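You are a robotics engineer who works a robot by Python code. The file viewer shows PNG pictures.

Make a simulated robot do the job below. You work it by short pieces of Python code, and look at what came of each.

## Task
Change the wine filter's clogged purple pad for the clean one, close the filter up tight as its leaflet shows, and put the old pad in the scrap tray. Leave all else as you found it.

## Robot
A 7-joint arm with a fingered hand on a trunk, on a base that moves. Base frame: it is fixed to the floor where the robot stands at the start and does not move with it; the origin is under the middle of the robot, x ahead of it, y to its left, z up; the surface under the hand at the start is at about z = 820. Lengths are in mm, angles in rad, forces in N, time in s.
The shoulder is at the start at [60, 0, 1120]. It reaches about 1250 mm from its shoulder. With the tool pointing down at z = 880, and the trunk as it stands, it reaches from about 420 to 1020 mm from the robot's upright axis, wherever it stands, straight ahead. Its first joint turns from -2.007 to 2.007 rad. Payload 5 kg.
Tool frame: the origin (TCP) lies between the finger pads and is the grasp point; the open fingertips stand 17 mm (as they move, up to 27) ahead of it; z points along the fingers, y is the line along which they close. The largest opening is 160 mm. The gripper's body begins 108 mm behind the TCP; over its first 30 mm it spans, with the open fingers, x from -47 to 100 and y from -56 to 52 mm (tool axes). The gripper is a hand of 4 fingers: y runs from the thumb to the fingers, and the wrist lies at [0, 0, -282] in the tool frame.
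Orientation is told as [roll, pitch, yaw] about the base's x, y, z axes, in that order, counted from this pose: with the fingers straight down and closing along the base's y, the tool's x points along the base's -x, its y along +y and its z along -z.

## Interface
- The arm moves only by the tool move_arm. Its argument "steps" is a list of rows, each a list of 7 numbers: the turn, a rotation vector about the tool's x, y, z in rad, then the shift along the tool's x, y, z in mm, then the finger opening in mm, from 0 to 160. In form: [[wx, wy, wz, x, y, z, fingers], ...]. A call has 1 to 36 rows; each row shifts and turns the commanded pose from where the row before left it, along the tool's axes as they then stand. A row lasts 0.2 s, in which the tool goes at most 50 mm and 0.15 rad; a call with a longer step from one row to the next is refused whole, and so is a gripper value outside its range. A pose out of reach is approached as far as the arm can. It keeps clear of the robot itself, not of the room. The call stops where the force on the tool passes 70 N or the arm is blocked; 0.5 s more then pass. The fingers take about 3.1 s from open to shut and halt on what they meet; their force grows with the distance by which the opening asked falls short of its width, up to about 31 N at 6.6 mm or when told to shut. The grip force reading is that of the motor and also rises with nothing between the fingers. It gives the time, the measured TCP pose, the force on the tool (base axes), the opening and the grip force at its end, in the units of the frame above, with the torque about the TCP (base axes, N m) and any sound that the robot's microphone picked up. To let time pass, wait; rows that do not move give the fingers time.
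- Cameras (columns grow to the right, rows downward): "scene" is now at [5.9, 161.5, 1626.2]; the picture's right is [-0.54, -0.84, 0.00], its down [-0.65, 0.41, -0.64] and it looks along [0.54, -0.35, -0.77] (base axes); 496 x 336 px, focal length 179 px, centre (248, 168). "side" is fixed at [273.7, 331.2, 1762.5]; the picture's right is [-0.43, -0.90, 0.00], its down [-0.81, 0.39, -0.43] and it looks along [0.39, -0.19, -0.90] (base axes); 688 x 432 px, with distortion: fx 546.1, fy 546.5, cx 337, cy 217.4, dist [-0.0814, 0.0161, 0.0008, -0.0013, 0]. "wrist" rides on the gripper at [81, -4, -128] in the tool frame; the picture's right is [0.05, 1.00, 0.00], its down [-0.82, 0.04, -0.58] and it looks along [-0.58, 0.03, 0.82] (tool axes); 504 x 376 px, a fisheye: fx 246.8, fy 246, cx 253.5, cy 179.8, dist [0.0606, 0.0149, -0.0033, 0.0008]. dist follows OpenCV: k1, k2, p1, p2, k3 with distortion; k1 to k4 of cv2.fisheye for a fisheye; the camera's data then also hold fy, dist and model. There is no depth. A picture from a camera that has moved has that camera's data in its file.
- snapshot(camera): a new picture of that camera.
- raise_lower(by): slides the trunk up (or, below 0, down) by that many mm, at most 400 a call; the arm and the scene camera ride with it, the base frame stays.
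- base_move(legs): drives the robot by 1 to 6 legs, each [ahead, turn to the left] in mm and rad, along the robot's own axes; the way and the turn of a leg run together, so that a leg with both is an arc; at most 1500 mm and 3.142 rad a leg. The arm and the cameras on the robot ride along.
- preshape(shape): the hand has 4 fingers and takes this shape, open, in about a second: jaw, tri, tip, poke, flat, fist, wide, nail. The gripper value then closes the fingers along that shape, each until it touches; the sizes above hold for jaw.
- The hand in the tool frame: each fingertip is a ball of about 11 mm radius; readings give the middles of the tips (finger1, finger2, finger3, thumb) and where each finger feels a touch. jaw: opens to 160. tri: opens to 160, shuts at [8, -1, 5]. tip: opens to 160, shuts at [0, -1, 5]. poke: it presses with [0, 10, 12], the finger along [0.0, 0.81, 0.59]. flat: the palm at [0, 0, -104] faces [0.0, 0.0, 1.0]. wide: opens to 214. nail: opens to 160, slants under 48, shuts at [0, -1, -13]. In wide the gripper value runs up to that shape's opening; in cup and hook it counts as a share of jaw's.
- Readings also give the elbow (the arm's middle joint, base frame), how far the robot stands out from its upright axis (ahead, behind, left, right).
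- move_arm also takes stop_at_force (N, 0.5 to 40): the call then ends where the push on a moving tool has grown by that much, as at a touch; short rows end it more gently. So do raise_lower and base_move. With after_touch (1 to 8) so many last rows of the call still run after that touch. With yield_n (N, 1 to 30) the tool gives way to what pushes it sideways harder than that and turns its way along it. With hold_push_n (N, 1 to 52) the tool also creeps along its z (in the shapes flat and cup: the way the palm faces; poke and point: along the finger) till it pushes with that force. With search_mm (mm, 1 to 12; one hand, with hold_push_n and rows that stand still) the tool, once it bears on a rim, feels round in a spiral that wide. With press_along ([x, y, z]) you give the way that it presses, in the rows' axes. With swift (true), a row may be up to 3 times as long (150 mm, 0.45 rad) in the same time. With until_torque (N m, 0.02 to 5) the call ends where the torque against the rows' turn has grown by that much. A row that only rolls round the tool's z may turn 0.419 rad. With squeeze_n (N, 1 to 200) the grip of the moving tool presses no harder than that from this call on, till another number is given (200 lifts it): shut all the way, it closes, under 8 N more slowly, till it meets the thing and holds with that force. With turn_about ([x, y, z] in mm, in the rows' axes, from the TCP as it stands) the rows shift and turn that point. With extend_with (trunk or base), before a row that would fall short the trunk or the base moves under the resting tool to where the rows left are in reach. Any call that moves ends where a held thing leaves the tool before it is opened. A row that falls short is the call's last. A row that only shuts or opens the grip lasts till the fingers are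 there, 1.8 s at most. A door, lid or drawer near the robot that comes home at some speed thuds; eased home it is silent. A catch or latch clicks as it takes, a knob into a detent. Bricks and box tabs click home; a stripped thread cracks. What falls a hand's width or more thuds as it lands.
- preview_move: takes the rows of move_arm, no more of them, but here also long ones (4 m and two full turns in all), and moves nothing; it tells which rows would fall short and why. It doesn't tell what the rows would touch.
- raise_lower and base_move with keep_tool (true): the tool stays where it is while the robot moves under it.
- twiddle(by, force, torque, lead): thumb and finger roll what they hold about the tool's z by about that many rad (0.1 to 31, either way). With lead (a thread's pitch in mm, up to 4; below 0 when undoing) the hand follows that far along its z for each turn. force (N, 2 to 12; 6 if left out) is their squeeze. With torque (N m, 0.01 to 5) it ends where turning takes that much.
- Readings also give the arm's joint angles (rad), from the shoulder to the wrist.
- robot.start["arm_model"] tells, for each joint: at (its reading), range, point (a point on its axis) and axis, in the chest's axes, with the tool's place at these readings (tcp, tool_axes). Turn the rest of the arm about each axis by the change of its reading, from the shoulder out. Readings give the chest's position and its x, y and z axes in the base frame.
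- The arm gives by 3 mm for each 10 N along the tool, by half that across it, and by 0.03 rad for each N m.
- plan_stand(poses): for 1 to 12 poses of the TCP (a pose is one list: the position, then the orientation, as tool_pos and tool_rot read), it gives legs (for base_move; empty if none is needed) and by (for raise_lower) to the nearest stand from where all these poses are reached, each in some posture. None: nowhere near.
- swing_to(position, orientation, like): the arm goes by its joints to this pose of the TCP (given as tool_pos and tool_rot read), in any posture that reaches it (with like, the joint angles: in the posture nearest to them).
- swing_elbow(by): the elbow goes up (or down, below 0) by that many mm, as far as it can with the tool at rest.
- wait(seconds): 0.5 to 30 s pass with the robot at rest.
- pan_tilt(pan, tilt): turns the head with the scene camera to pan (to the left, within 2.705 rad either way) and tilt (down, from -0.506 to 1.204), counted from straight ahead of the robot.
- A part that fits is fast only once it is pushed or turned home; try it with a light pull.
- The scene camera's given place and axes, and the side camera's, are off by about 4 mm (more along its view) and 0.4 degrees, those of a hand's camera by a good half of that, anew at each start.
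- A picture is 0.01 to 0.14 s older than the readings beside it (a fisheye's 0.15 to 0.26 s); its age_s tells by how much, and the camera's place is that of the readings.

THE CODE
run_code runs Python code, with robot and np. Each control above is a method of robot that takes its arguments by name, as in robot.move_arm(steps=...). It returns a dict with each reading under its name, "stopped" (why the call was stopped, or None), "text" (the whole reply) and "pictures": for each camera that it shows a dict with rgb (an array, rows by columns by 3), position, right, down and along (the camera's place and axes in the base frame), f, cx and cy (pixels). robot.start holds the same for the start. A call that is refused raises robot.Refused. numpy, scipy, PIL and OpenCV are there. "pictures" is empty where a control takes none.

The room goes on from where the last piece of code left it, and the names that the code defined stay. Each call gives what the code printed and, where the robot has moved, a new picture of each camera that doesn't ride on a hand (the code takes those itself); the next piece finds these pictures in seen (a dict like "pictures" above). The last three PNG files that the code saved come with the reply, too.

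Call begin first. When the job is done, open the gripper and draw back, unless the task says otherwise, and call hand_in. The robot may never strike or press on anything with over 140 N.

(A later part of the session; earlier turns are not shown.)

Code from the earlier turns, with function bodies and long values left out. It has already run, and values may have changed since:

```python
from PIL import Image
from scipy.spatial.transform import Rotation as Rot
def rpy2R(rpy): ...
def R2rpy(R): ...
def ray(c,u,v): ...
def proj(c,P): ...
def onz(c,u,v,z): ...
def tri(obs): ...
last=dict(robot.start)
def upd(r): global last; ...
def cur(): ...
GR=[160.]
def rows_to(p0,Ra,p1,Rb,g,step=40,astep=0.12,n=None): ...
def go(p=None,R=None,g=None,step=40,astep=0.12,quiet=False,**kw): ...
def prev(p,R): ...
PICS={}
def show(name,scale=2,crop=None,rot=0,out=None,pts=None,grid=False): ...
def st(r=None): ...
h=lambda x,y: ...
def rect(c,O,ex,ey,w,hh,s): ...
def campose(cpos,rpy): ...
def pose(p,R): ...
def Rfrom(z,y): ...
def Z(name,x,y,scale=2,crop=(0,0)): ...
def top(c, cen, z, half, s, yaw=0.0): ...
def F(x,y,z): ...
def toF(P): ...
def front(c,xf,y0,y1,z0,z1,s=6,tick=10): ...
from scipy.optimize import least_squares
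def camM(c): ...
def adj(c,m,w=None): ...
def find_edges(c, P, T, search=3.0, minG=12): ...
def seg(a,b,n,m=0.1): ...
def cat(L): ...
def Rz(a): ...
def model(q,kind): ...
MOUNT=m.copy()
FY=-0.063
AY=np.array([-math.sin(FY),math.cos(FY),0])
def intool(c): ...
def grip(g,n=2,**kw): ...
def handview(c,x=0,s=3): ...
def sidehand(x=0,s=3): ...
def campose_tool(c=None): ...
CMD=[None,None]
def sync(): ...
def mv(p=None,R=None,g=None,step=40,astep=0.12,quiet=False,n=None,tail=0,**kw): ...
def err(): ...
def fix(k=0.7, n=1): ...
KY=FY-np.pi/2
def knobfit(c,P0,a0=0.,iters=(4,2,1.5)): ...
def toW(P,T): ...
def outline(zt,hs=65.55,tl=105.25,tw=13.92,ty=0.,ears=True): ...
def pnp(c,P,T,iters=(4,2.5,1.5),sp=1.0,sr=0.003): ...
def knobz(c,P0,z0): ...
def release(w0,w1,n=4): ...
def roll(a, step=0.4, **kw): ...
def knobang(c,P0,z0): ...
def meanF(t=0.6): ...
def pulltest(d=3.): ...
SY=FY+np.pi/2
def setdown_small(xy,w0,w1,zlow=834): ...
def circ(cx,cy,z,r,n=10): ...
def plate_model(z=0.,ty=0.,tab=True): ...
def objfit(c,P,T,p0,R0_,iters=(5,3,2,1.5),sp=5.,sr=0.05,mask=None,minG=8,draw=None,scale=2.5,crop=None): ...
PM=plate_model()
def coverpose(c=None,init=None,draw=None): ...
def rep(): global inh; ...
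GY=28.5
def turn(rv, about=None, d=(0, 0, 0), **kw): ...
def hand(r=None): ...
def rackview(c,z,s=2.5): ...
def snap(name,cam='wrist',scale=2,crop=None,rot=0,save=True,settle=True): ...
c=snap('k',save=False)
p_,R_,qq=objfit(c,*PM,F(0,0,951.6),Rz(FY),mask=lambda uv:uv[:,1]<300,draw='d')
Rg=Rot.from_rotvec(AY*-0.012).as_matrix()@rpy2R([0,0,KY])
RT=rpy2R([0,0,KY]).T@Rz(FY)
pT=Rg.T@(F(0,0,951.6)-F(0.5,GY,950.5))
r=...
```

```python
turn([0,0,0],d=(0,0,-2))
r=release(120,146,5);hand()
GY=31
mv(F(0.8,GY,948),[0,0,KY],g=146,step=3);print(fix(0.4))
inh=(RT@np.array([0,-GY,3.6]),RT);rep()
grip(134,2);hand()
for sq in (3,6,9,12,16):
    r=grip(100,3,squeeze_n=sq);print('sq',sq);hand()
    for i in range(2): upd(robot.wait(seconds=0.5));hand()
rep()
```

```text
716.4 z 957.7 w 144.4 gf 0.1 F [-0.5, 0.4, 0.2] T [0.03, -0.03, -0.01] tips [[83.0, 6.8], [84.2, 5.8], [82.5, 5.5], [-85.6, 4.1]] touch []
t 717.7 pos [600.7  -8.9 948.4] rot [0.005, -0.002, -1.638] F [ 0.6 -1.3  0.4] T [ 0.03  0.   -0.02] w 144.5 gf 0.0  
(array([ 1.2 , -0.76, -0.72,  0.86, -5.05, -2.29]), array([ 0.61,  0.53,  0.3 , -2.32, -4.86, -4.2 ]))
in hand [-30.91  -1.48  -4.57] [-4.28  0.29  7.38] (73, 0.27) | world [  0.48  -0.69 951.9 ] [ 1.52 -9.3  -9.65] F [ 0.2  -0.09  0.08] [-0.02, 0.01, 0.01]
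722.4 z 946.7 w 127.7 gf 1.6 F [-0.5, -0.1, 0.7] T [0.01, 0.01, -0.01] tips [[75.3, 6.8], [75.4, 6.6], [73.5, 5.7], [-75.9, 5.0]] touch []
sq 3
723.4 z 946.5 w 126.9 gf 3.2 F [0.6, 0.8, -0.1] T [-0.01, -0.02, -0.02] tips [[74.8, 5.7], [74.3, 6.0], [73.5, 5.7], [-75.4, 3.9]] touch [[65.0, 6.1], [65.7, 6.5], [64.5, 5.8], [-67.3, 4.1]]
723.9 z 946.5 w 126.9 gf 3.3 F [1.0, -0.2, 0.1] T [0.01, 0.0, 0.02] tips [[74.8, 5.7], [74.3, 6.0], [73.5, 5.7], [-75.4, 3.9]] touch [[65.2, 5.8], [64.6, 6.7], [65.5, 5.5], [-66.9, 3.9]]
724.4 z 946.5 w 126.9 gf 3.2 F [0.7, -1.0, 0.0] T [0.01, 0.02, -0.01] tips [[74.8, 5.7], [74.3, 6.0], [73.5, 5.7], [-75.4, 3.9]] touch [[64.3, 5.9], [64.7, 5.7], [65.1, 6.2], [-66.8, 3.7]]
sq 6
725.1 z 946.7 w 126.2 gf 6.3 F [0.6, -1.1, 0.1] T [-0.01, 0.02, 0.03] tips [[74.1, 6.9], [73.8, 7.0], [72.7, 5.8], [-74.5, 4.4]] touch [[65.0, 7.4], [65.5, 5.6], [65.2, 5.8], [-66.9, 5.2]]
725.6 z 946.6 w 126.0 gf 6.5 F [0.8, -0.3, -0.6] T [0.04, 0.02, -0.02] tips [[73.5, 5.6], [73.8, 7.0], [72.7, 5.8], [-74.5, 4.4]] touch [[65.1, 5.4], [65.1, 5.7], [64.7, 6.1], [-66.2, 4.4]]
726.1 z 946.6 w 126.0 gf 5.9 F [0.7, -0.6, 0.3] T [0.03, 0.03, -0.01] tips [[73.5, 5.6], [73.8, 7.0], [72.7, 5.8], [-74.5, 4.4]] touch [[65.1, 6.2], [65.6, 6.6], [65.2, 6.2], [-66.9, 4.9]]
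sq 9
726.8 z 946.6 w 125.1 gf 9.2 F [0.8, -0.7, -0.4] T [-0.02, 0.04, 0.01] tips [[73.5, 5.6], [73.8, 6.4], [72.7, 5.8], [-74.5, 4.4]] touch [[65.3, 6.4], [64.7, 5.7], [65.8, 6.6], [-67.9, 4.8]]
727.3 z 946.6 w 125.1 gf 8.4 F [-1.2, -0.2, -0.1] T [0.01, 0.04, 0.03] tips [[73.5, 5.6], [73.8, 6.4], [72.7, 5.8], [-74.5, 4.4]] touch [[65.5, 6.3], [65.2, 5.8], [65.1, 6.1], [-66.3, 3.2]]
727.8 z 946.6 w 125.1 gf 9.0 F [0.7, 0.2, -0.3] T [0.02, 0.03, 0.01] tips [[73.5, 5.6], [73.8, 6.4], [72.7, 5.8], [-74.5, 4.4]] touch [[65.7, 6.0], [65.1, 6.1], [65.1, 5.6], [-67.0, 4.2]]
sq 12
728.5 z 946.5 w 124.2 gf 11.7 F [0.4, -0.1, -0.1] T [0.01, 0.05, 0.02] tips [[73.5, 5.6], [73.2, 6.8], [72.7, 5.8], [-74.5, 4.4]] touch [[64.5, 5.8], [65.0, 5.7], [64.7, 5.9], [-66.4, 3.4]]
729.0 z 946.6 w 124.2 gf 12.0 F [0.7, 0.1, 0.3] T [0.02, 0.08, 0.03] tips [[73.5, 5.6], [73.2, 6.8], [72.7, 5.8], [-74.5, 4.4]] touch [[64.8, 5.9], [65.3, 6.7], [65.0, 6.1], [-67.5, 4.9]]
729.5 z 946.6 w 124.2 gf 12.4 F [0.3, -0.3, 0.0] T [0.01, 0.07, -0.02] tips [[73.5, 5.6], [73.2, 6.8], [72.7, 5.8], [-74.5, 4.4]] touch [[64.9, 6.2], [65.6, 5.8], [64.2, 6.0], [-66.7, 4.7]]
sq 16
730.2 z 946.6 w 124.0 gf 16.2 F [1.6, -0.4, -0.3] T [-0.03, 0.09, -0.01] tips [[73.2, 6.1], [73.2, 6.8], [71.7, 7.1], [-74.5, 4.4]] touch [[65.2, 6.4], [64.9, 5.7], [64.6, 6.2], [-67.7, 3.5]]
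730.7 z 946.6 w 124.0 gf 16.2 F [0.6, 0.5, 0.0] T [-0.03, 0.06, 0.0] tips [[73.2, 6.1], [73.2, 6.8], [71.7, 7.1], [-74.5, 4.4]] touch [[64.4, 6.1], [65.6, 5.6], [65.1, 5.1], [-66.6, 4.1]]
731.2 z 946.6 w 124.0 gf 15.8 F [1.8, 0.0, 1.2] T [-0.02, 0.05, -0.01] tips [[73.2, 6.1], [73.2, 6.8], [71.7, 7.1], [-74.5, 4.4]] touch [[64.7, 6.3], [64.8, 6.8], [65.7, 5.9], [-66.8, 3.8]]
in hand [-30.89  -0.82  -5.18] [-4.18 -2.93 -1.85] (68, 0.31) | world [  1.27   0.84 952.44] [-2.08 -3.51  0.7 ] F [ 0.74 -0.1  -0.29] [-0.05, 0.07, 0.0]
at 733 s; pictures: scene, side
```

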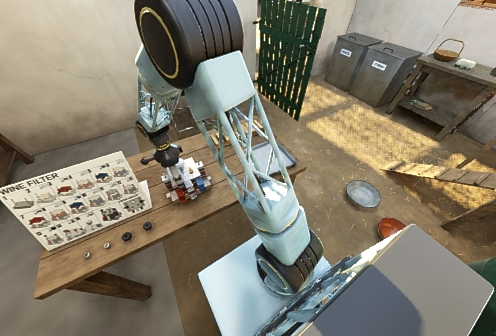

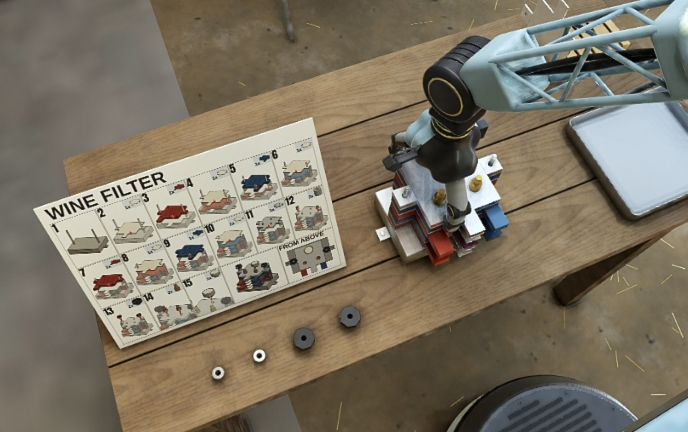

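```python
r=grip(142,3);hand()
turn([0,-0.012,0],d=(0,0,3.3));rep()
r=grip(100,4,squeeze_n=4);hand()
for sq in (8,14,20,26,31):
    r=grip(100,3,squeeze_n=sq);print('sq',sq);hand()
    if r['contact_force'][2]>3: break
rep()
```

```text
734.6 z 946.8 w 141.1 gf 0.0 F [-0.4, 0.0, 0.2] T [0.01, -0.03, -0.01] tips [[82.5, 5.7], [81.9, 5.9], [81.3, 6.8], [-84.3, 3.8]] touch []
in hand [-30.18   0.37  -2.26] [-2.15  9.26 -0.7 ] (71, 0.26) | world [  0.49   1.24 953.4 ] [  4.46 -11.41  -0.18] F [ 0.1  -0.05  0.1 ] [0.0, 0.01, 0.0]
738.4 z 950.8 w 124.0 gf 4.3 F [1.2, 0.2, -0.2] T [0.0, -0.02, -0.03] tips [[70.6, 5.9], [71.2, 7.1], [70.6, 7.7], [-76.5, 3.8]] touch [[63.5, 7.2], [63.4, 7.4], [64.0, 7.6], [-67.5, 3.0]]
sq 8
739.2 z 952.4 w 119.9 gf 8.4 F [-0.2, -0.3, 11.2] T [0.07, -0.46, 0.42] tips [[70.1, 5.5], [70.0, 6.5], [70.2, 6.7], [-75.2, 4.2]] touch []
in hand [-30.67  -2.35   0.88] [12.23  1.36  1.93] (65, 0.3) | world [ -1.26   1.14 953.22] [-0.58  0.77 -0.58] F [-0.17  0.05  4.18] [0.08, -0.1, 0.05]
at 742 s; pictures: scene, side
```

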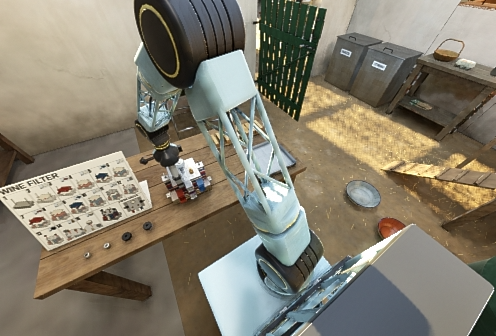

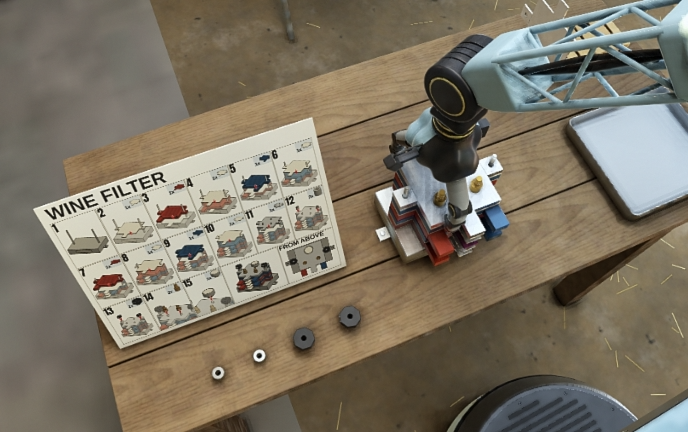

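```python
r=grip(142,3);hand()
def servo(target,Rt=None,n=3,tol=0.45,model=None,k=0.8,rot=True):
    # move the hand so that the seated part has the position 'target' in the tool frame
    global inh
    for i in range(n+1):
        c=snap('_',save=False)
        p_,R_,qq=objfit(intool(c),*(model or PM),*inh,iters=(6,4,3,2,1.5),mask=lambda uv:uv[:,1]<300);inh=(p_,R_)
        e=p_-np.array(target);er=Rot.from_matrix(R_@(RT if Rt is None else Rt).T).as_rotvec()
        print('  servo',e,er*1e3,qq)
        if i==n or (np.abs(e[:2]).max()<tol and abs(e[2])<2*tol and abs(er[2])<0.008): break
        dr=np.array([0,0,er[2]*0.5]) if rot and abs(er[2])>0.004 else np.zeros(3)
        P,R=CMD;mv(P+R@(k*e),R@Rot.from_rotvec(dr).as_matrix(),quiet=True,tail=1)
    return e
turn([0,0,0],d=(0,0,-0.5))
inh=(np.array([-31,-1,-2.5]),RT)
servo([-31,-1.2,-3.0],n=4)
for g in (139,136): grip(g,2);hand()
for sq in (2,2,4,6,8,11,14):
    r=grip(100,3,squeeze_n=sq);print('sq',sq);hand()
    if r['contact_force'][2]>3: break
rep()
```

```text
744.2 z 952.8 w 141.5 gf 0.1 F [-0.4, -0.4, -0.6] T [0.0, -0.01, -0.01] tips [[81.9, 5.5], [82.6, 6.1], [82.5, 5.7], [-84.0, 4.1]] touch []
  servo [-0.41 -0.84  1.09] [-1.17  5.74  1.7 ] (69, 0.31)
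  servo [-0.23  0.32  0.3 ] [1.85 2.59 1.68] (73, 0.39)
747.0 z 949.2 w 138.8 gf 0.0 F [-0.3, -0.3, -0.5] T [-0.02, -0.02, 0.0] tips [[80.2, 6.2], [80.5, 5.9], [79.6, 5.7], [-81.1, 3.6]] touch []
747.9 z 949.3 w 135.3 gf 0.0 F [-0.3, -0.6, -0.7] T [0.02, -0.02, 0.01] tips [[78.4, 7.6], [77.7, 5.6], [77.0, 6.9], [-80.6, 5.2]] touch []
sq 2
749.0 z 949.4 w 127.5 gf 2.2 F [1.2, -0.4, -0.1] T [0.03, -0.08, 0.02] tips [[74.0, 5.3], [73.9, 6.2], [73.8, 5.6], [-78.0, 4.4]] touch [[65.4, 6.7], [64.5, 7.0], [64.4, 6.6], [-66.7, 0.4]]
sq 2
749.7 z 949.2 w 126.6 gf 2.1 F [1.3, 0.0, -0.6] T [-0.03, -0.06, 0.02] tips [[73.4, 5.6], [73.2, 5.6], [73.9, 5.4], [-77.2, 4.0]] touch [[65.4, 6.9], [64.8, 6.6], [64.7, 6.8], [-67.0, 3.6]]
sq 4
750.4 z 949.3 w 125.1 gf 3.9 F [1.2, 0.2, 0.5] T [0.01, 0.05, -0.01] tips [[72.6, 6.0], [72.1, 5.9], [73.8, 6.8], [-77.2, 4.0]] touch [[64.2, 6.9], [64.3, 6.4], [65.0, 7.1], [-67.5, 1.8]]
sq 6
751.1 z 949.3 w 124.9 gf 6.5 F [0.0, -1.3, 1.0] T [0.01, -0.03, 0.0] tips [[72.1, 7.4], [72.9, 6.4], [73.4, 6.4], [-75.8, 4.4]] touch [[65.4, 7.2], [65.0, 6.6], [65.1, 8.4], [-66.5, 3.1]]
sq 8
751.8 z 949.5 w 124.8 gf 7.9 F [0.8, -0.6, 2.0] T [0.02, -0.03, 0.03] tips [[72.1, 7.4], [72.3, 6.3], [72.9, 7.4], [-75.8, 4.4]] touch [[65.1, 7.2], [65.1, 7.0], [65.0, 7.1], [-67.2, 2.9]]
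sq 11
752.5 z 949.5 w 124.7 gf 11.2 F [0.7, -0.2, 0.8] T [0.0, 0.01, 0.01] tips [[72.1, 7.4], [72.3, 6.3], [72.9, 7.4], [-75.6, 5.1]] touch [[64.6, 6.5], [64.2, 6.7], [64.6, 7.6], [-66.7, 3.1]]
sq 14
753.2 z 949.4 w 124.1 gf 14.2 F [0.0, -0.3, 0.7] T [-0.01, 0.0, -0.01] tips [[72.1, 7.4], [72.3, 6.3], [72.1, 7.3], [-75.6, 5.1]] touch [[64.9, 6.2], [64.5, 6.6], [64.5, 7.0], [-67.2, 2.5]]
in hand [-31.51  -1.42  -2.22] [3.36 0.87 1.4 ] (69, 0.35) | world [ -0.67  -0.61 952.53] [-2.01 -5.38 -1.04] F [ 0.77 -0.13  0.67] [0.01, -0.03, 0.03]
at 755 s; pictures: scene, side
```

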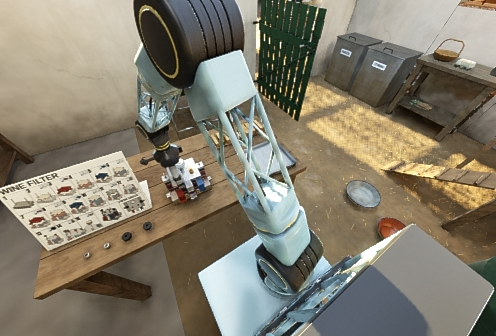

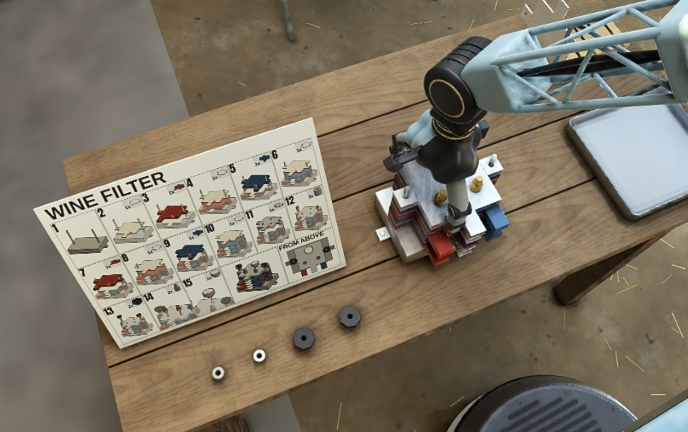

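```python
ok=True
for sq in (18,22,26,31):
    r=grip(100,3,squeeze_n=sq);print('sq',sq);hand()
    if r['contact_force'][2]>3.5: ok=False;break
if ok:
  for i in range(5):
    turn([-0.008 if i in (1,2,3) else 0,0,0],d=(0,0,2));hand();rep()
snap('A7')
```

```text
sq 18
755.5 z 949.5 w 123.8 gf 18.2 F [0.7, 0.3, 1.7] T [-0.03, -0.01, -0.01] tips [[72.1, 7.4], [72.2, 7.4], [72.1, 7.3], [-75.6, 5.1]] touch [[65.4, 7.1], [64.8, 6.9], [65.0, 7.3], [-67.2, 3.1]]
sq 22
756.2 z 949.4 w 122.7 gf 21.5 F [0.9, 0.5, 1.2] T [0.03, -0.01, 0.02] tips [[71.2, 5.7], [70.9, 5.7], [72.4, 5.8], [-75.6, 5.1]] touch [[64.1, 6.6], [64.9, 6.9], [64.8, 6.8], [-66.6, 2.9]]
sq 26
756.9 z 949.5 w 123.4 gf 26.5 F [1.7, 0.0, 1.5] T [0.02, -0.02, 0.0] tips [[70.9, 7.3], [72.0, 7.3], [72.4, 7.6], [-74.6, 4.0]] touch [[64.9, 6.5], [64.6, 6.6], [65.5, 6.5], [-66.2, 3.7]]
sq 31
758.0 z 954.4 w 115.6 gf 31.0 F [-1.0, -0.1, 15.3] T [0.23, -0.72, 0.76] tips [[70.2, 5.4], [69.7, 5.3], [69.8, 6.5], [-74.1, 4.0]] touch []
at 759 s; pictures: scene, side, A7.png
```

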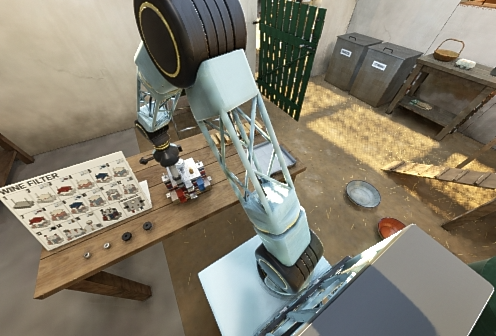

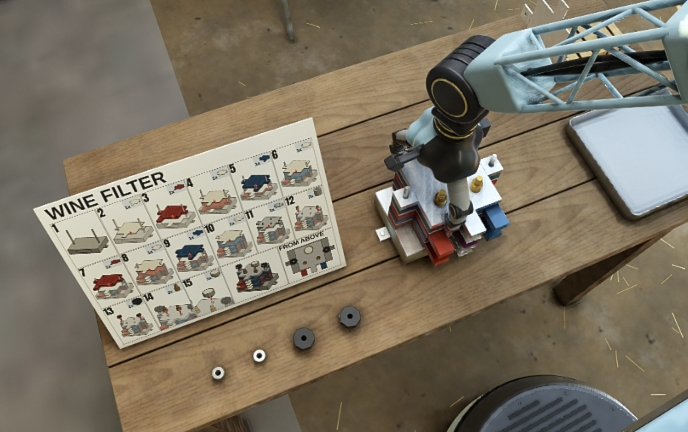

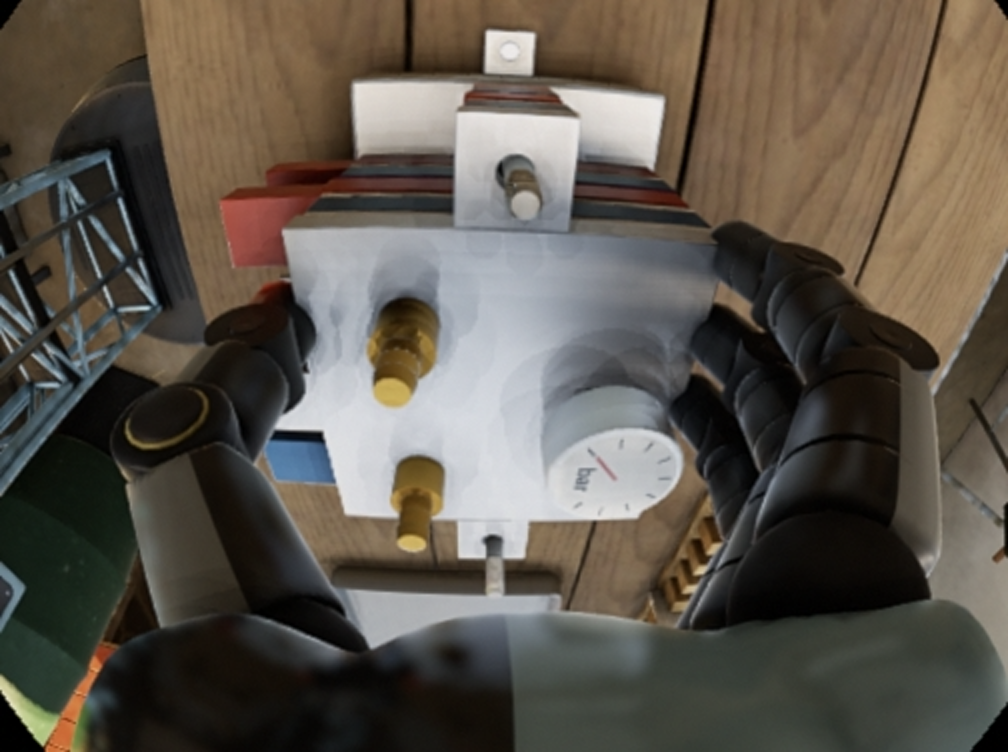

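```python
r=grip(142,3);hand()
def softgrip(w,levels=(2,2,4,7,11,15,20),cmd=100,verbose=False):
    for g in (w+8,w+5): grip(g,2)
    for sq in levels:
        r=grip(cmd,3,squeeze_n=sq)
        if verbose: hand()
        if r['contact_force'][2]>3.5: print('push-up at',sq);hand();return False
    hand();return True
inh=(np.array([-31,-1,-2.5]),RT)
servo([-31,-1.2,-2.0],n=4)
ok=softgrip(131)
rep()
if ok:
  for i in range(5):
    turn([-0.008 if i in (1,2,3) else 0,0,0],d=(0,0,2));hand();rep()
snap('A7')
```

```text
763.1 z 956.7 w 139.5 gf 0.0 F [0.8, -0.8, 0.6] T [-0.01, -0.02, 0.0] tips [[82.0, 5.7], [81.0, 5.9], [82.7, 5.9], [-84.3, 3.9]] touch []
  servo [-0.12 -0.66  5.68] [22.25  5.1   5.93] (70, 0.23)
  servo [ 4.5  -0.24 -0.15] [48.66 47.95  5.87] (44, 0.39)
  servo [ 8.53  0.35 -4.43] [28.97 41.17 -1.91] (39, 0.2)
  servo [ 6.64  0.49 -2.1 ] [ -0.31 -28.09 -11.  ] (37, 0.18)
  servo [7.08 0.66 0.48] [19.6  -9.52  0.31] (33, 0.16)
push-up at 11
774.1 z 953.7 w 112.3 gf 11.0 F [0.8, 0.2, 8.6] T [-0.06, -0.36, 0.24] tips [[57.7, 6.8], [71.4, 5.5], [71.8, 5.0], [-73.6, 3.4]] touch []
in hand [-25.68   0.2   -1.84] [61.02 -5.6  15.6 ] (32, 0.24) | world [  0.05  20.41 955.68] [-10.48  48.45 -12.61] F [-1.29  0.48  8.14] [0.04, -0.3, 0.23]
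at 777 s; pictures: scene, side, A7.png
```

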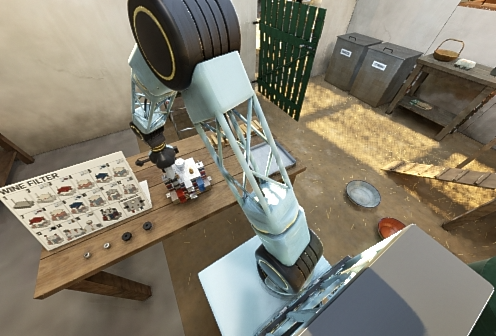

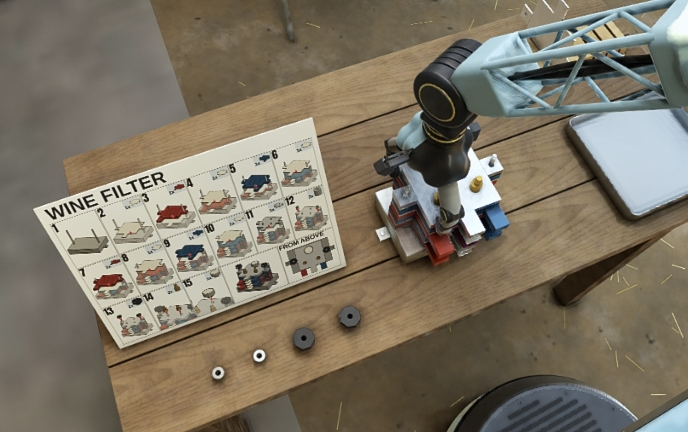

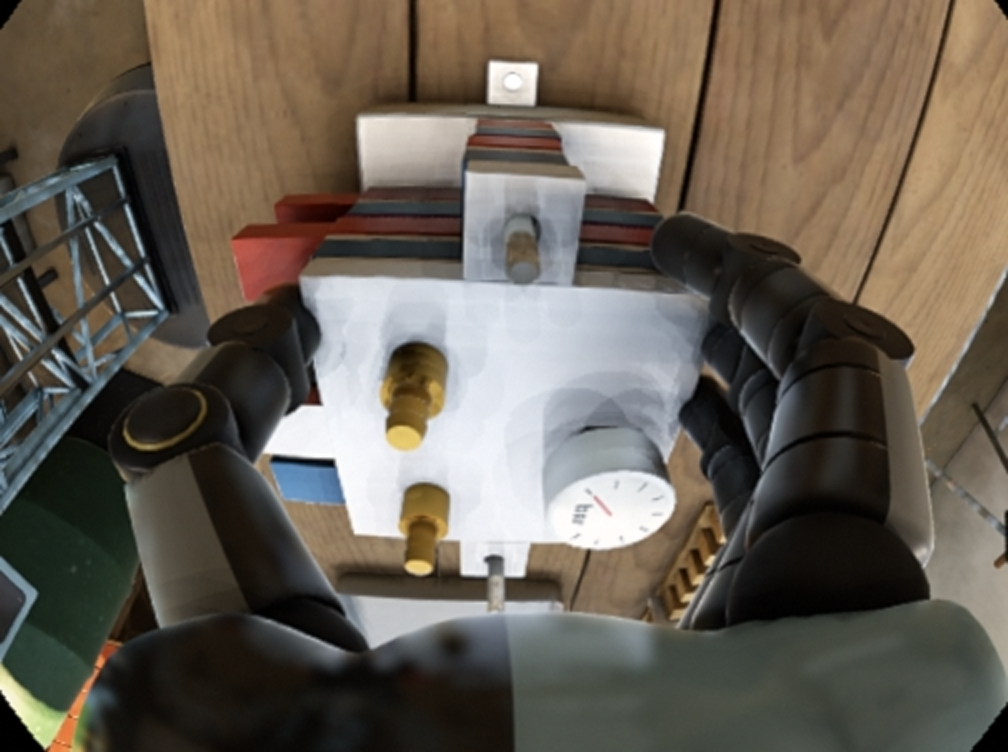

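```python
r=grip(146,3);hand();sync()
def locate(pw,Rw,model=None,draw=None,c=None,sp=2.,sr=0.01,iters=(4,3,2,1.5),mask=None):
    # part at about world pose (pw,Rw): returns its pose in the world (by the camera's reading) and in the tool
    c=c or snap('_',save=False)
    p_,R_,qq=objfit(c,*(model or PM),pw,Rw,iters=iters,sp=sp,sr=sr,mask=mask or (lambda uv:uv[:,1]<300),draw=draw)
    P,R=campose_tool(c)
    return p_,R_,R.T@(p_-P),R.T@R_,qq
def servo(target,pw,Rw,n=3,tol=0.45,model=None,k=0.7,Rt=None,minn=45):
    global inh
    for i in range(n+1):
        p_,R_,pt,Rt_,qq=locate(pw,Rw,model);inh=(pt,Rt_)
        e=pt-np.array(target);er=Rot.from_matrix(Rt_@(RT if Rt is None else Rt).T).as_rotvec()
        print('  servo',e,er*1e3,qq,'world',toF(p_))
        if qq[0]<minn: print('  poor fit');return None
        if i==n or (np.abs(e[:2]).max()<tol and abs(e[2])<1.5*tol and abs(er[2])<0.008): break
        dr=np.array([0,0,er[2]*0.5]) if abs(er[2])>0.004 else np.zeros(3)
        P,R=CMD;mv(P+R@(k*np.clip(e,-4,4)),R@Rot.from_rotvec(dr).as_matrix(),quiet=True,tail=1)
    return e
mv(F(1,31,950),[0,0,KY],step=4,stop_at_force=4);print(fix(0.5))
e=servo([-31,-1.2,-2.0],F(0,0,952),Rz(FY),n=4)
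snap('A7')
```

```text
780.2 z 950.7 w 147.6 gf 0.1 F [0.1, 0.5, 0.0] T [0.01, 0.01, 0.0] tips [[83.7, 7.0], [83.7, 6.7], [84.2, 6.4], [-85.5, 4.9]] touch []
t 782.2 pos [600.6  -9.3 949.8] rot [0.004, 0.001, -1.635] F [ 0.3 -0.6 -0.5] T [ 0.02  0.01 -0.02] w 147.4 gf 0.1  
(array([-0.6 , -0.81, -0.51,  5.86,  4.67,  0.68]), array([ 1.01, -1.16, -1.2 ,  3.3 ,  4.8 ,  1.8 ]))
  servo [-0.26  0.32 -1.12] [-9.42 -3.43 10.96] (70, 0.35) world [ -0.48  -1.12 952.44]
  servo [-0.16  0.61 -0.53] [-13.38  -3.21   0.45] (74, 0.32) world [ -0.61   0.1  951.63]
  servo [ 0.17 -0.17  0.5 ] [-8.68 -4.28  0.44] (71, 0.25) world [  1.14   0.41 952.79]
at 787 s; pictures: scene, side, A7.png
```

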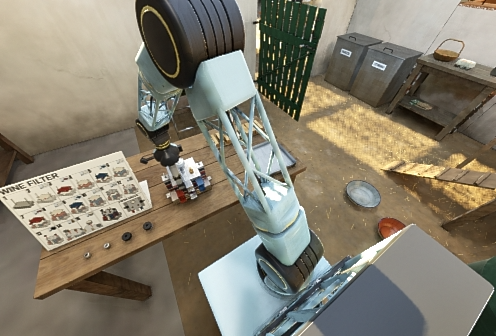

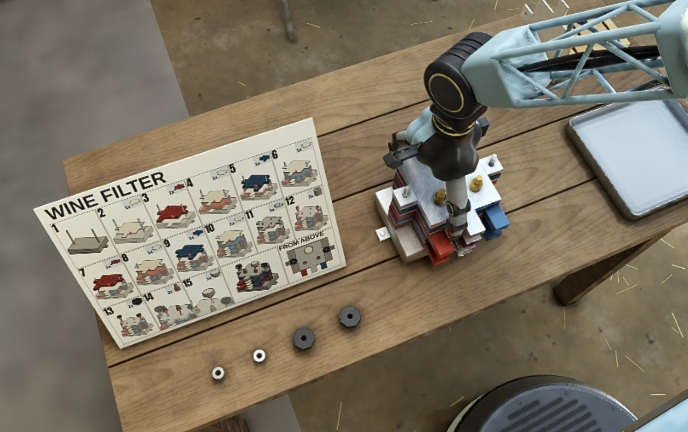

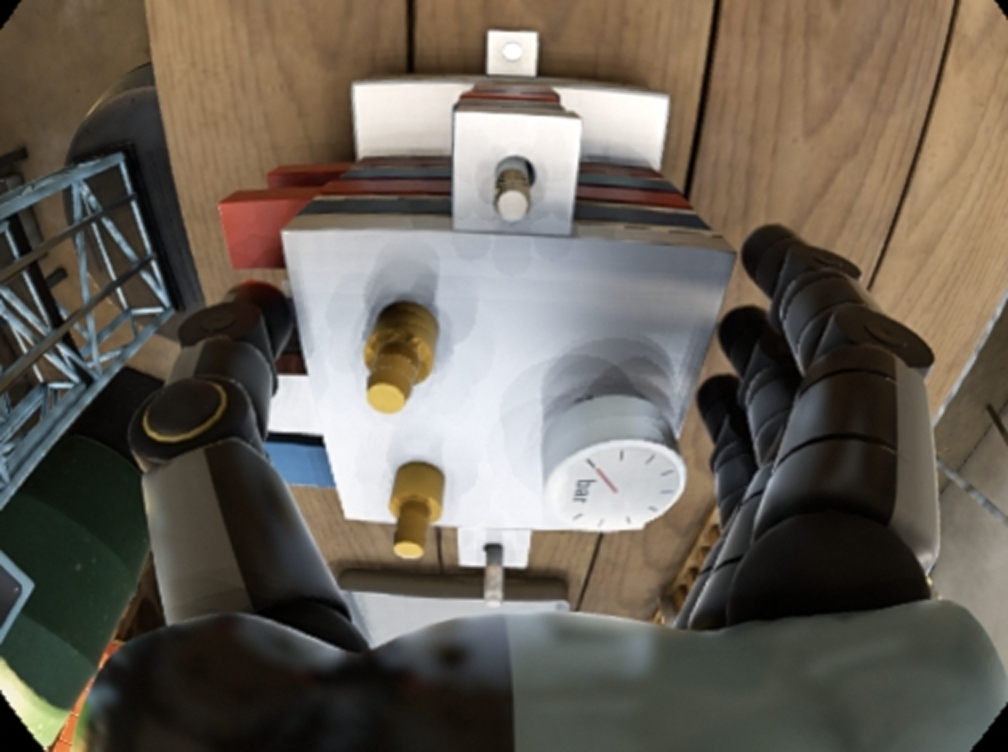

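```python
turn([0,-0.016,0],d=(0,-2.3,0))
e=servo([-28.6,-1.2,-2.0],F(0,0,952),Rz(FY),n=4)
ok=softgrip(131)
rep()
if ok:
  for i in range(5):
    turn([-0.008 if i in (1,2,3) else 0,0,0],d=(0,0,2));hand();rep()
snap('A7')
```

```text
servo [0.43 1.03 0.73] [12.52 -6.8  -1.52] (69, 0.31) world [  0.77   0.1  952.51]
  servo [-0.26 -0.62  0.26] [10.48 -3.06 -0.12] (70, 0.29) world [  1.26  -1.   953.08]
  servo [-0.22  0.03  0.04] [ 8.29 -5.16 -0.55] (71, 0.3) world [  1.02  -0.3  952.51]
push-up at 20
798.1 z 954.3 w 117.6 gf 19.9 F [0.6, 0.3, 18.2] T [0.1, 0.1, 0.4] tips [[70.4, 6.1], [70.2, 6.2], [69.4, 6.2], [-73.5, 4.0]] touch []
in hand [-28.12  -1.68   1.01] [17.77 -6.78  2.07] (65, 0.29) | world [  0.36  -0.4  953.12] [-2.03 -5.75 -1.85] F [ 0.19  0.25 10.41] [-0.08, -0.52, 0.09]
at 801 s; pictures: scene, side, A7.png
```

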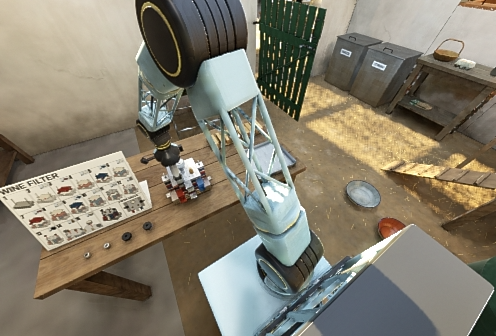

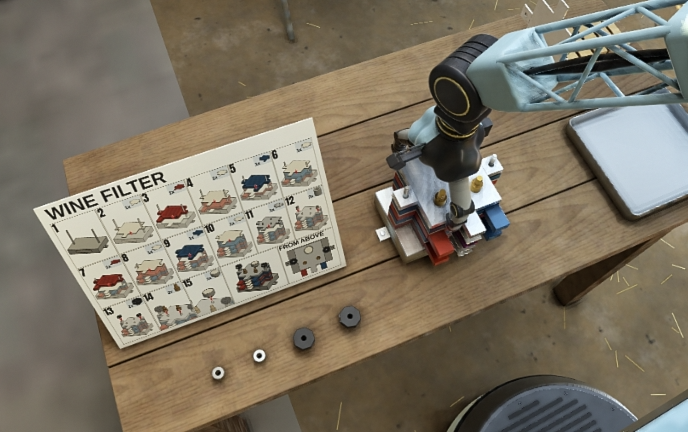

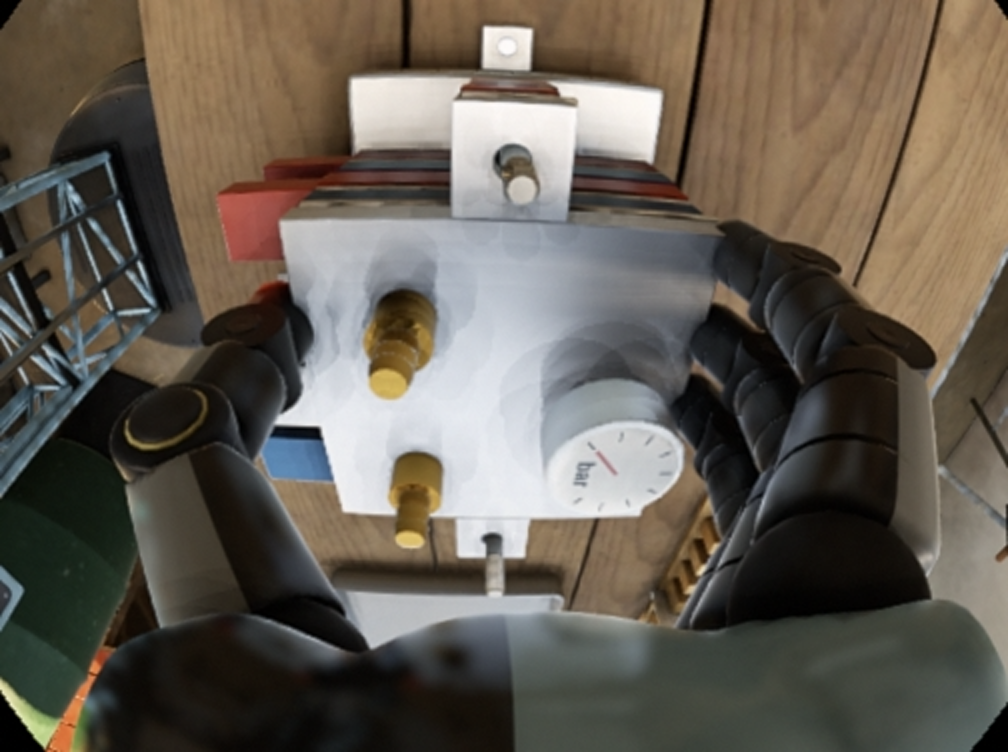

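```python
def grip(g,n=2,**kw):
    GR[0]=float(g);r=upd(robot.move_arm(steps=[[0,0,0,0,0,0,float(g)]]*n,**kw))
    if r['stopped']: print('STOP',r['stopped']);sync()
    return r
r=grip(143,2);hand();print(r['text'])
sync()
mv(F(1,28.6,953.5),Rot.from_rotvec(AY*-0.018).as_matrix()@rpy2R([0,0,KY]),step=4);print(fix(0.4))
e=servo([-28.6,-1.2,1.3],F(0,0,952),Rz(FY),n=4)
ok=softgrip(131,levels=(2,2,4,6,9,12),verbose=True)
rep()
```

```text
807.4 z 953.8 w 140.4 gf 0.0 F [0.2, 0.8, 0.4] T [0.01, 0.03, -0.04] tips [[81.6, 6.2], [82.2, 5.9], [81.7, 5.3], [-85.3, 3.8]] touch []
time_s: 807.4
tool_pos: [602.1, -12.0, 953.8]
tool_rot: [0.022, 0.005, -1.634]
contact_force: [0.2, 0.8, 0.4]
mean force: [0.0, 0.13, 2.18]
wrist_torque: [0.01, 0.03, -0.04]
gripper_width: 140.4
grasp_force: 0.0
shape: jaw
fingertips: [[30.2, 81.6, 6.2], [-0.5, 82.2, 5.9], [-29.6, 81.7, 5.3], [-0.9, -85.3, 3.8]]
joint angles: [-0.215, 0.449, 0.073, 1.97, -0.056, 0.703, 0.382]
elbow: [270.9, -114.5, 1553.1]
joints allow a turn about the tool's z of: [3.665, -4.189]
trunk travel left (down, up): [-475.0, 515.0]
robot x, y, heading: [-38.6, -171.8, -0.001]
stands out: [737.0, 310.0, 350.0, 350.0]
chest position: [-36.4, -170.1, 1119.9]
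chest axes: [[1.0, -0.0047, -0.0001], [0.0047, 1.0, -0.0001], [0.0001, 0.0001, 1.0]]
head pan, tilt: [-0.567, 0.869]
t 808.5 pos [599.1 -11.6 950.2] rot [0.011, 0.0, -1.636] F [-0.8  0.3 -0.1] T [-0.01  0.07 -0.01] w 140.4 gf 0.1  
(array([ 0.42, -1.49, -1.37,  0.16,  8.2 , -1.34]), array([ 0.66, -1.36, -1.2 ,  0.45,  6.99, -2.2 ]))
  servo [ 0.14 -0.64 -2.23] [ 7.3  -1.89 -2.92] (74, 0.23) world [ -0.48  -1.32 953.05]
  servo [-0.55  0.04 -0.57] [ 7.93  0.54 -3.18] (73, 0.31) world [  0.15  -0.53 951.72]
  servo [0.31 0.48 0.34] [ 7.85 -1.53 -2.6 ] (72, 0.24) world [  0.03  -0.31 952.  ]
  servo [-0.2  -0.43  0.34] [ 8.45 -1.21 -2.44] (73, 0.2) world [ -0.87  -1.33 952.03]
816.2 z 954.6 w 124.6 gf 2.3 F [0.3, 0.3, -0.2] T [-0.04, -0.06, 0.0] tips [[72.2, 6.3], [72.1, 6.3], [72.5, 5.5], [-77.2, 4.5]] touch [[64.9, 8.2], [63.6, 6.9], [65.2, 8.4], [-68.6, 1.8]]
816.9 z 954.6 w 124.5 gf 1.8 F [0.3, 0.3, -0.6] T [0.02, 0.0, 0.0] tips [[72.2, 6.3], [72.1, 6.3], [72.5, 5.5], [-77.2, 4.5]] touch [[64.2, 8.2], [63.3, 6.6], [64.7, 9.5], [-68.1, 2.0]]
817.7 z 954.9 w 123.7 gf 3.9 F [0.5, 0.1, 2.8] T [-0.01, -0.43, 0.08] tips [[72.2, 6.3], [71.2, 5.8], [72.5, 5.5], [-77.2, 4.5]] touch []
818.9 z 954.3 w 119.7 gf 5.8 F [1.6, -0.2, 4.8] T [-0.03, -0.27, 0.36] tips [[71.0, 5.7], [70.0, 6.9], [70.9, 6.8], [-75.3, 4.3]] touch []
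push-up at 6
818.9 z 954.3 w 119.7 gf 5.8 F [1.6, -0.2, 4.8] T [-0.03, -0.27, 0.36] tips [[71.0, 5.7], [70.0, 6.9], [70.9, 6.8], [-75.3, 4.3]] touch []
in hand [-28.89  -1.96   3.22] [25.27 -3.58 -4.92] (69, 0.24) | world [ -1.21  -0.65 953.43] [-4.91  8.94  0.52] F [ 0.76 -0.5   4.16] [-0.01, 0.06, 0.03]
at 821 s; pictures: scene, side
```

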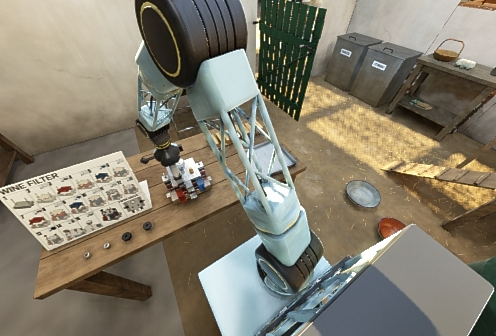

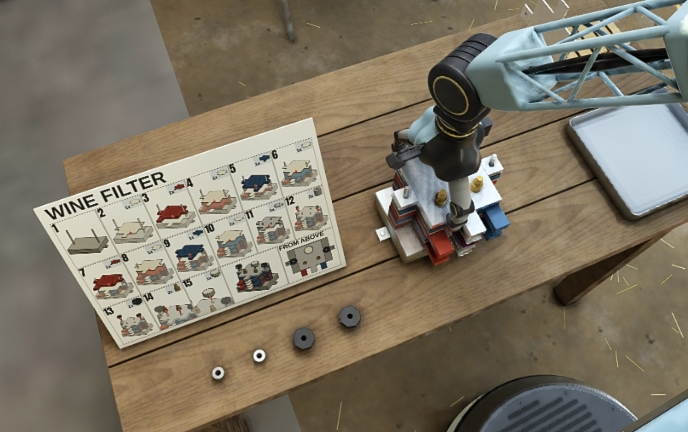

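```python
r=grip(146,2,squeeze_n=20);hand();sync()
mv(F(0,28,1040),[0,0,KY],step=10,stop_at_force=5,quiet=True)
mv(F(0,0,1040),[0,0,0],quiet=True);snap('g0',save=False)
mv(F(0,0,1040),[0,0,SY],quiet=True);print(last['joint angles']);snap('g1',save=False)
mv(F(0,-25,1010),[0,0,SY],quiet=True);snap('g2')
print(toF(locate(F(0,0,951.6),Rz(FY),c=PICS['g2'])[0]))
def fitcirc(cs,x,y,z,r,free='xyzr'):
    v=np.array([x,y,z,r],float)
    for sr in (4,2.5,1.5):
        obs=[find_edges(c,*toW(*circ(*v,n=24)),search=sr,minG=5) for c in cs]
        def res(u):
            P=toW(*circ(*u,n=24))[0]
            return np.concatenate([((proj(c,P)-o[0])*o[1]).sum(1)[o[2]] for c,o in zip(cs,obs)])
        v=least_squares(res,v,loss='cauchy',f_scale=0.4).x
    return v
cs=[PICS[k] for k in ('c1','c3','c5','c6','c7','g0','g1','g2')]
print('gauge',fitcirc(cs,36,0,981,22))
for s in (1,-1):
    print('barb top',fitcirc(cs,-30,33*s,987,4.5),'shoulder',fitcirc(cs,-30,33*s,968,9.3))
Image.fromarray(np.hstack([front(PICS['f1'],-31,55,-55,940,1000,7),front(PICS['f1'],36,40,-40,940,1000,7)])).save('t1.png')
```

```text
823.1 z 954.4 w 143.0 gf 0.1 F [0.3, -0.3, 0.7] T [0.02, 0.02, 0.03] tips [[83.0, 6.4], [83.8, 6.1], [83.4, 5.6], [-85.3, 4.0]] touch []
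[0.34, 0.41, 0.705, 1.92, -0.335, 0.93, -2.564]
[ -0.64  -2.04 952.48]
gauge [ 35.29   0.73 982.11  19.89]
barb top [-30.42  34.51 984.34   4.71] shoulder [-30.24  34.25 967.48   9.93]
barb top [-30.29 -33.79 983.32   5.05] shoulder [-30.62 -33.87 966.53   9.97]
at 836 s; pictures: scene, side, g2.png, t1.png
```

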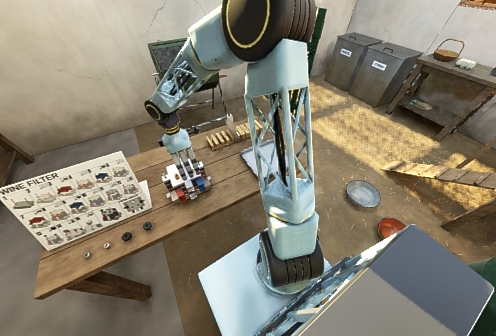

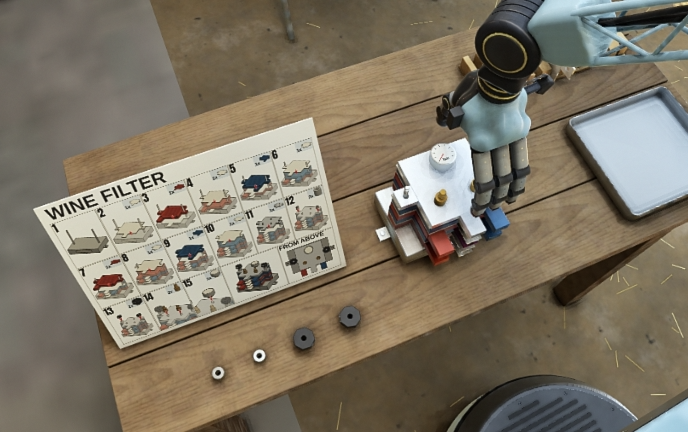

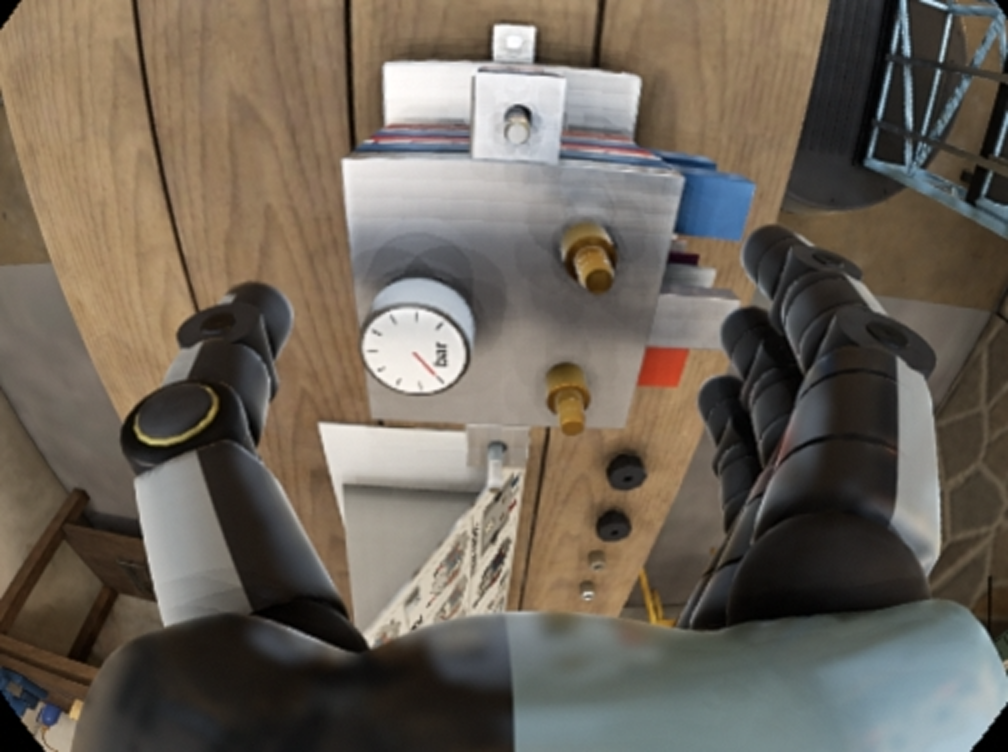

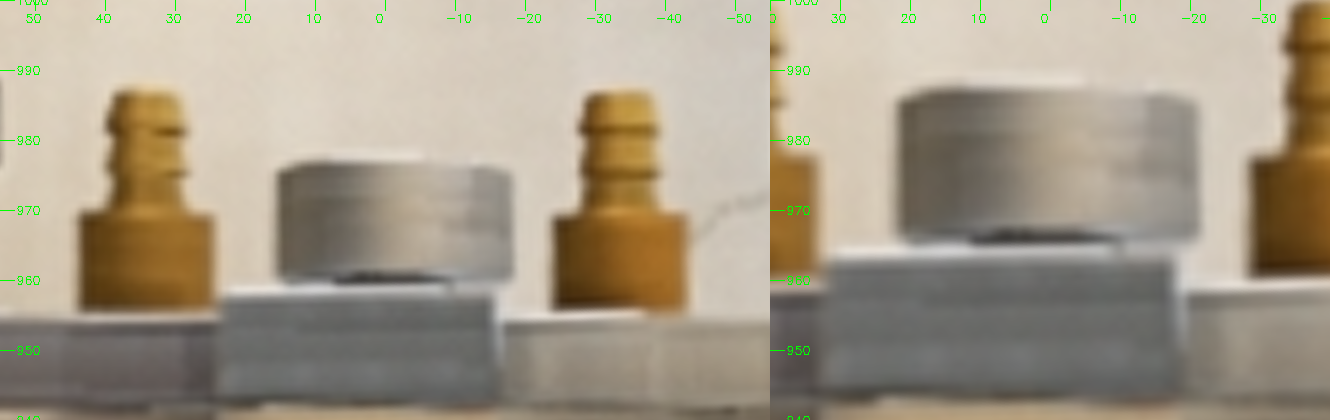

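```python
RTc=rpy2R([0,0,SY]).T@Rz(FY)
tgt=RTc@np.array([-7.3,0,951.6-971.0]);print(tgt)
mv(F(7.3,0,1000),[0,0,SY],g=118,quiet=True);print(fix(0.4))
r=mv(F(7.3,0,971.5),step=3,stop_at_force=3)
e=servo(tgt,F(0,0,952),Rz(FY),n=3,Rt=RTc,minn=35)
for g in (108,103): grip(g,2);hand()
for sq in (2,2,4,7,10,14):
    r=grip(60,3,squeeze_n=sq);hand()
    if abs(r['contact_force'][2])>3.5: break
snap('A8')
```

```text
[-0.   7.3 19.4]
(array([ 0.01, -0.59,  1.05, -3.73,  1.54,  6.71]), array([-0.03, -0.82,  1.5 , -0.94,  1.06,  7.2 ]))
t 841.7 pos [606.5 -39.2 973.3] rot [0.003, 0.001, 1.515] F [-0.3 -0.4  0.1] T [0.02 0.1  0.02] w 116.7 gf 0.1 STOP stopped in row 10: the force on the tool changed by as much as was asked; the commanded pose now lies on the row's line, as far along as the tool got
    touch : [[26.8, 73.7, 17.9], [-3.6, 74.1, 17.3], None, None]
    stopped in row 10 : the force on the tool changed by as much as was asked; the commanded pose now lies on the row's line, as far along as the tool got
  servo [1.52 1.24 1.  ] [14.74 -5.19  1.49] (52, 0.27) world [ -0.98  -0.92 953.01]
  servo [0.54 0.22 0.71] [-2.28 -0.96  3.38] (58, 0.2) world [ -0.05  -0.51 952.43]
  servo [-0.13 -0.03  0.92] [10.77 -6.54  7.77] (57, 0.32) world [ -1.55  -0.73 952.06]
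  servo [-0.23 -0.69  1.17] [10.93 -2.37 -0.73] (57, 0.29) world [ -0.17  -0.72 952.07]
847.8 z 973.1 w 95.8 gf 2.9 F [3.1, 0.6, 6.8] T [0.09, 0.41, 0.02] tips [[56.7, 6.8], [60.3, 7.1], [56.9, 7.5], [-61.7, 4.3]] touch [[57.1, 17.1], [62.3, 19.5], [58.5, 18.3], [-51.7, 5.1]]
849.5 z 972.9 w 105.0 gf 0.0 F [0.6, -0.5, 5.4] T [0.18, 0.32, 0.03] tips [[62.3, 5.9], [64.6, 6.8], [62.5, 7.3], [-64.5, 5.4]] touch [None, None, [64.9, 18.9], None]
850.8 z 973.1 w 88.7 gf 1.9 F [-0.4, -0.7, 6.1] T [0.06, 0.35, 0.01] tips [[54.0, 6.1], [48.8, 6.6], [55.0, 6.5], [-62.2, 4.2]] touch [[51.3, 13.6], [49.9, 18.0], [53.7, 15.6], [-51.0, 3.3]]
at 852 s; pictures: scene, side, A8.png
```

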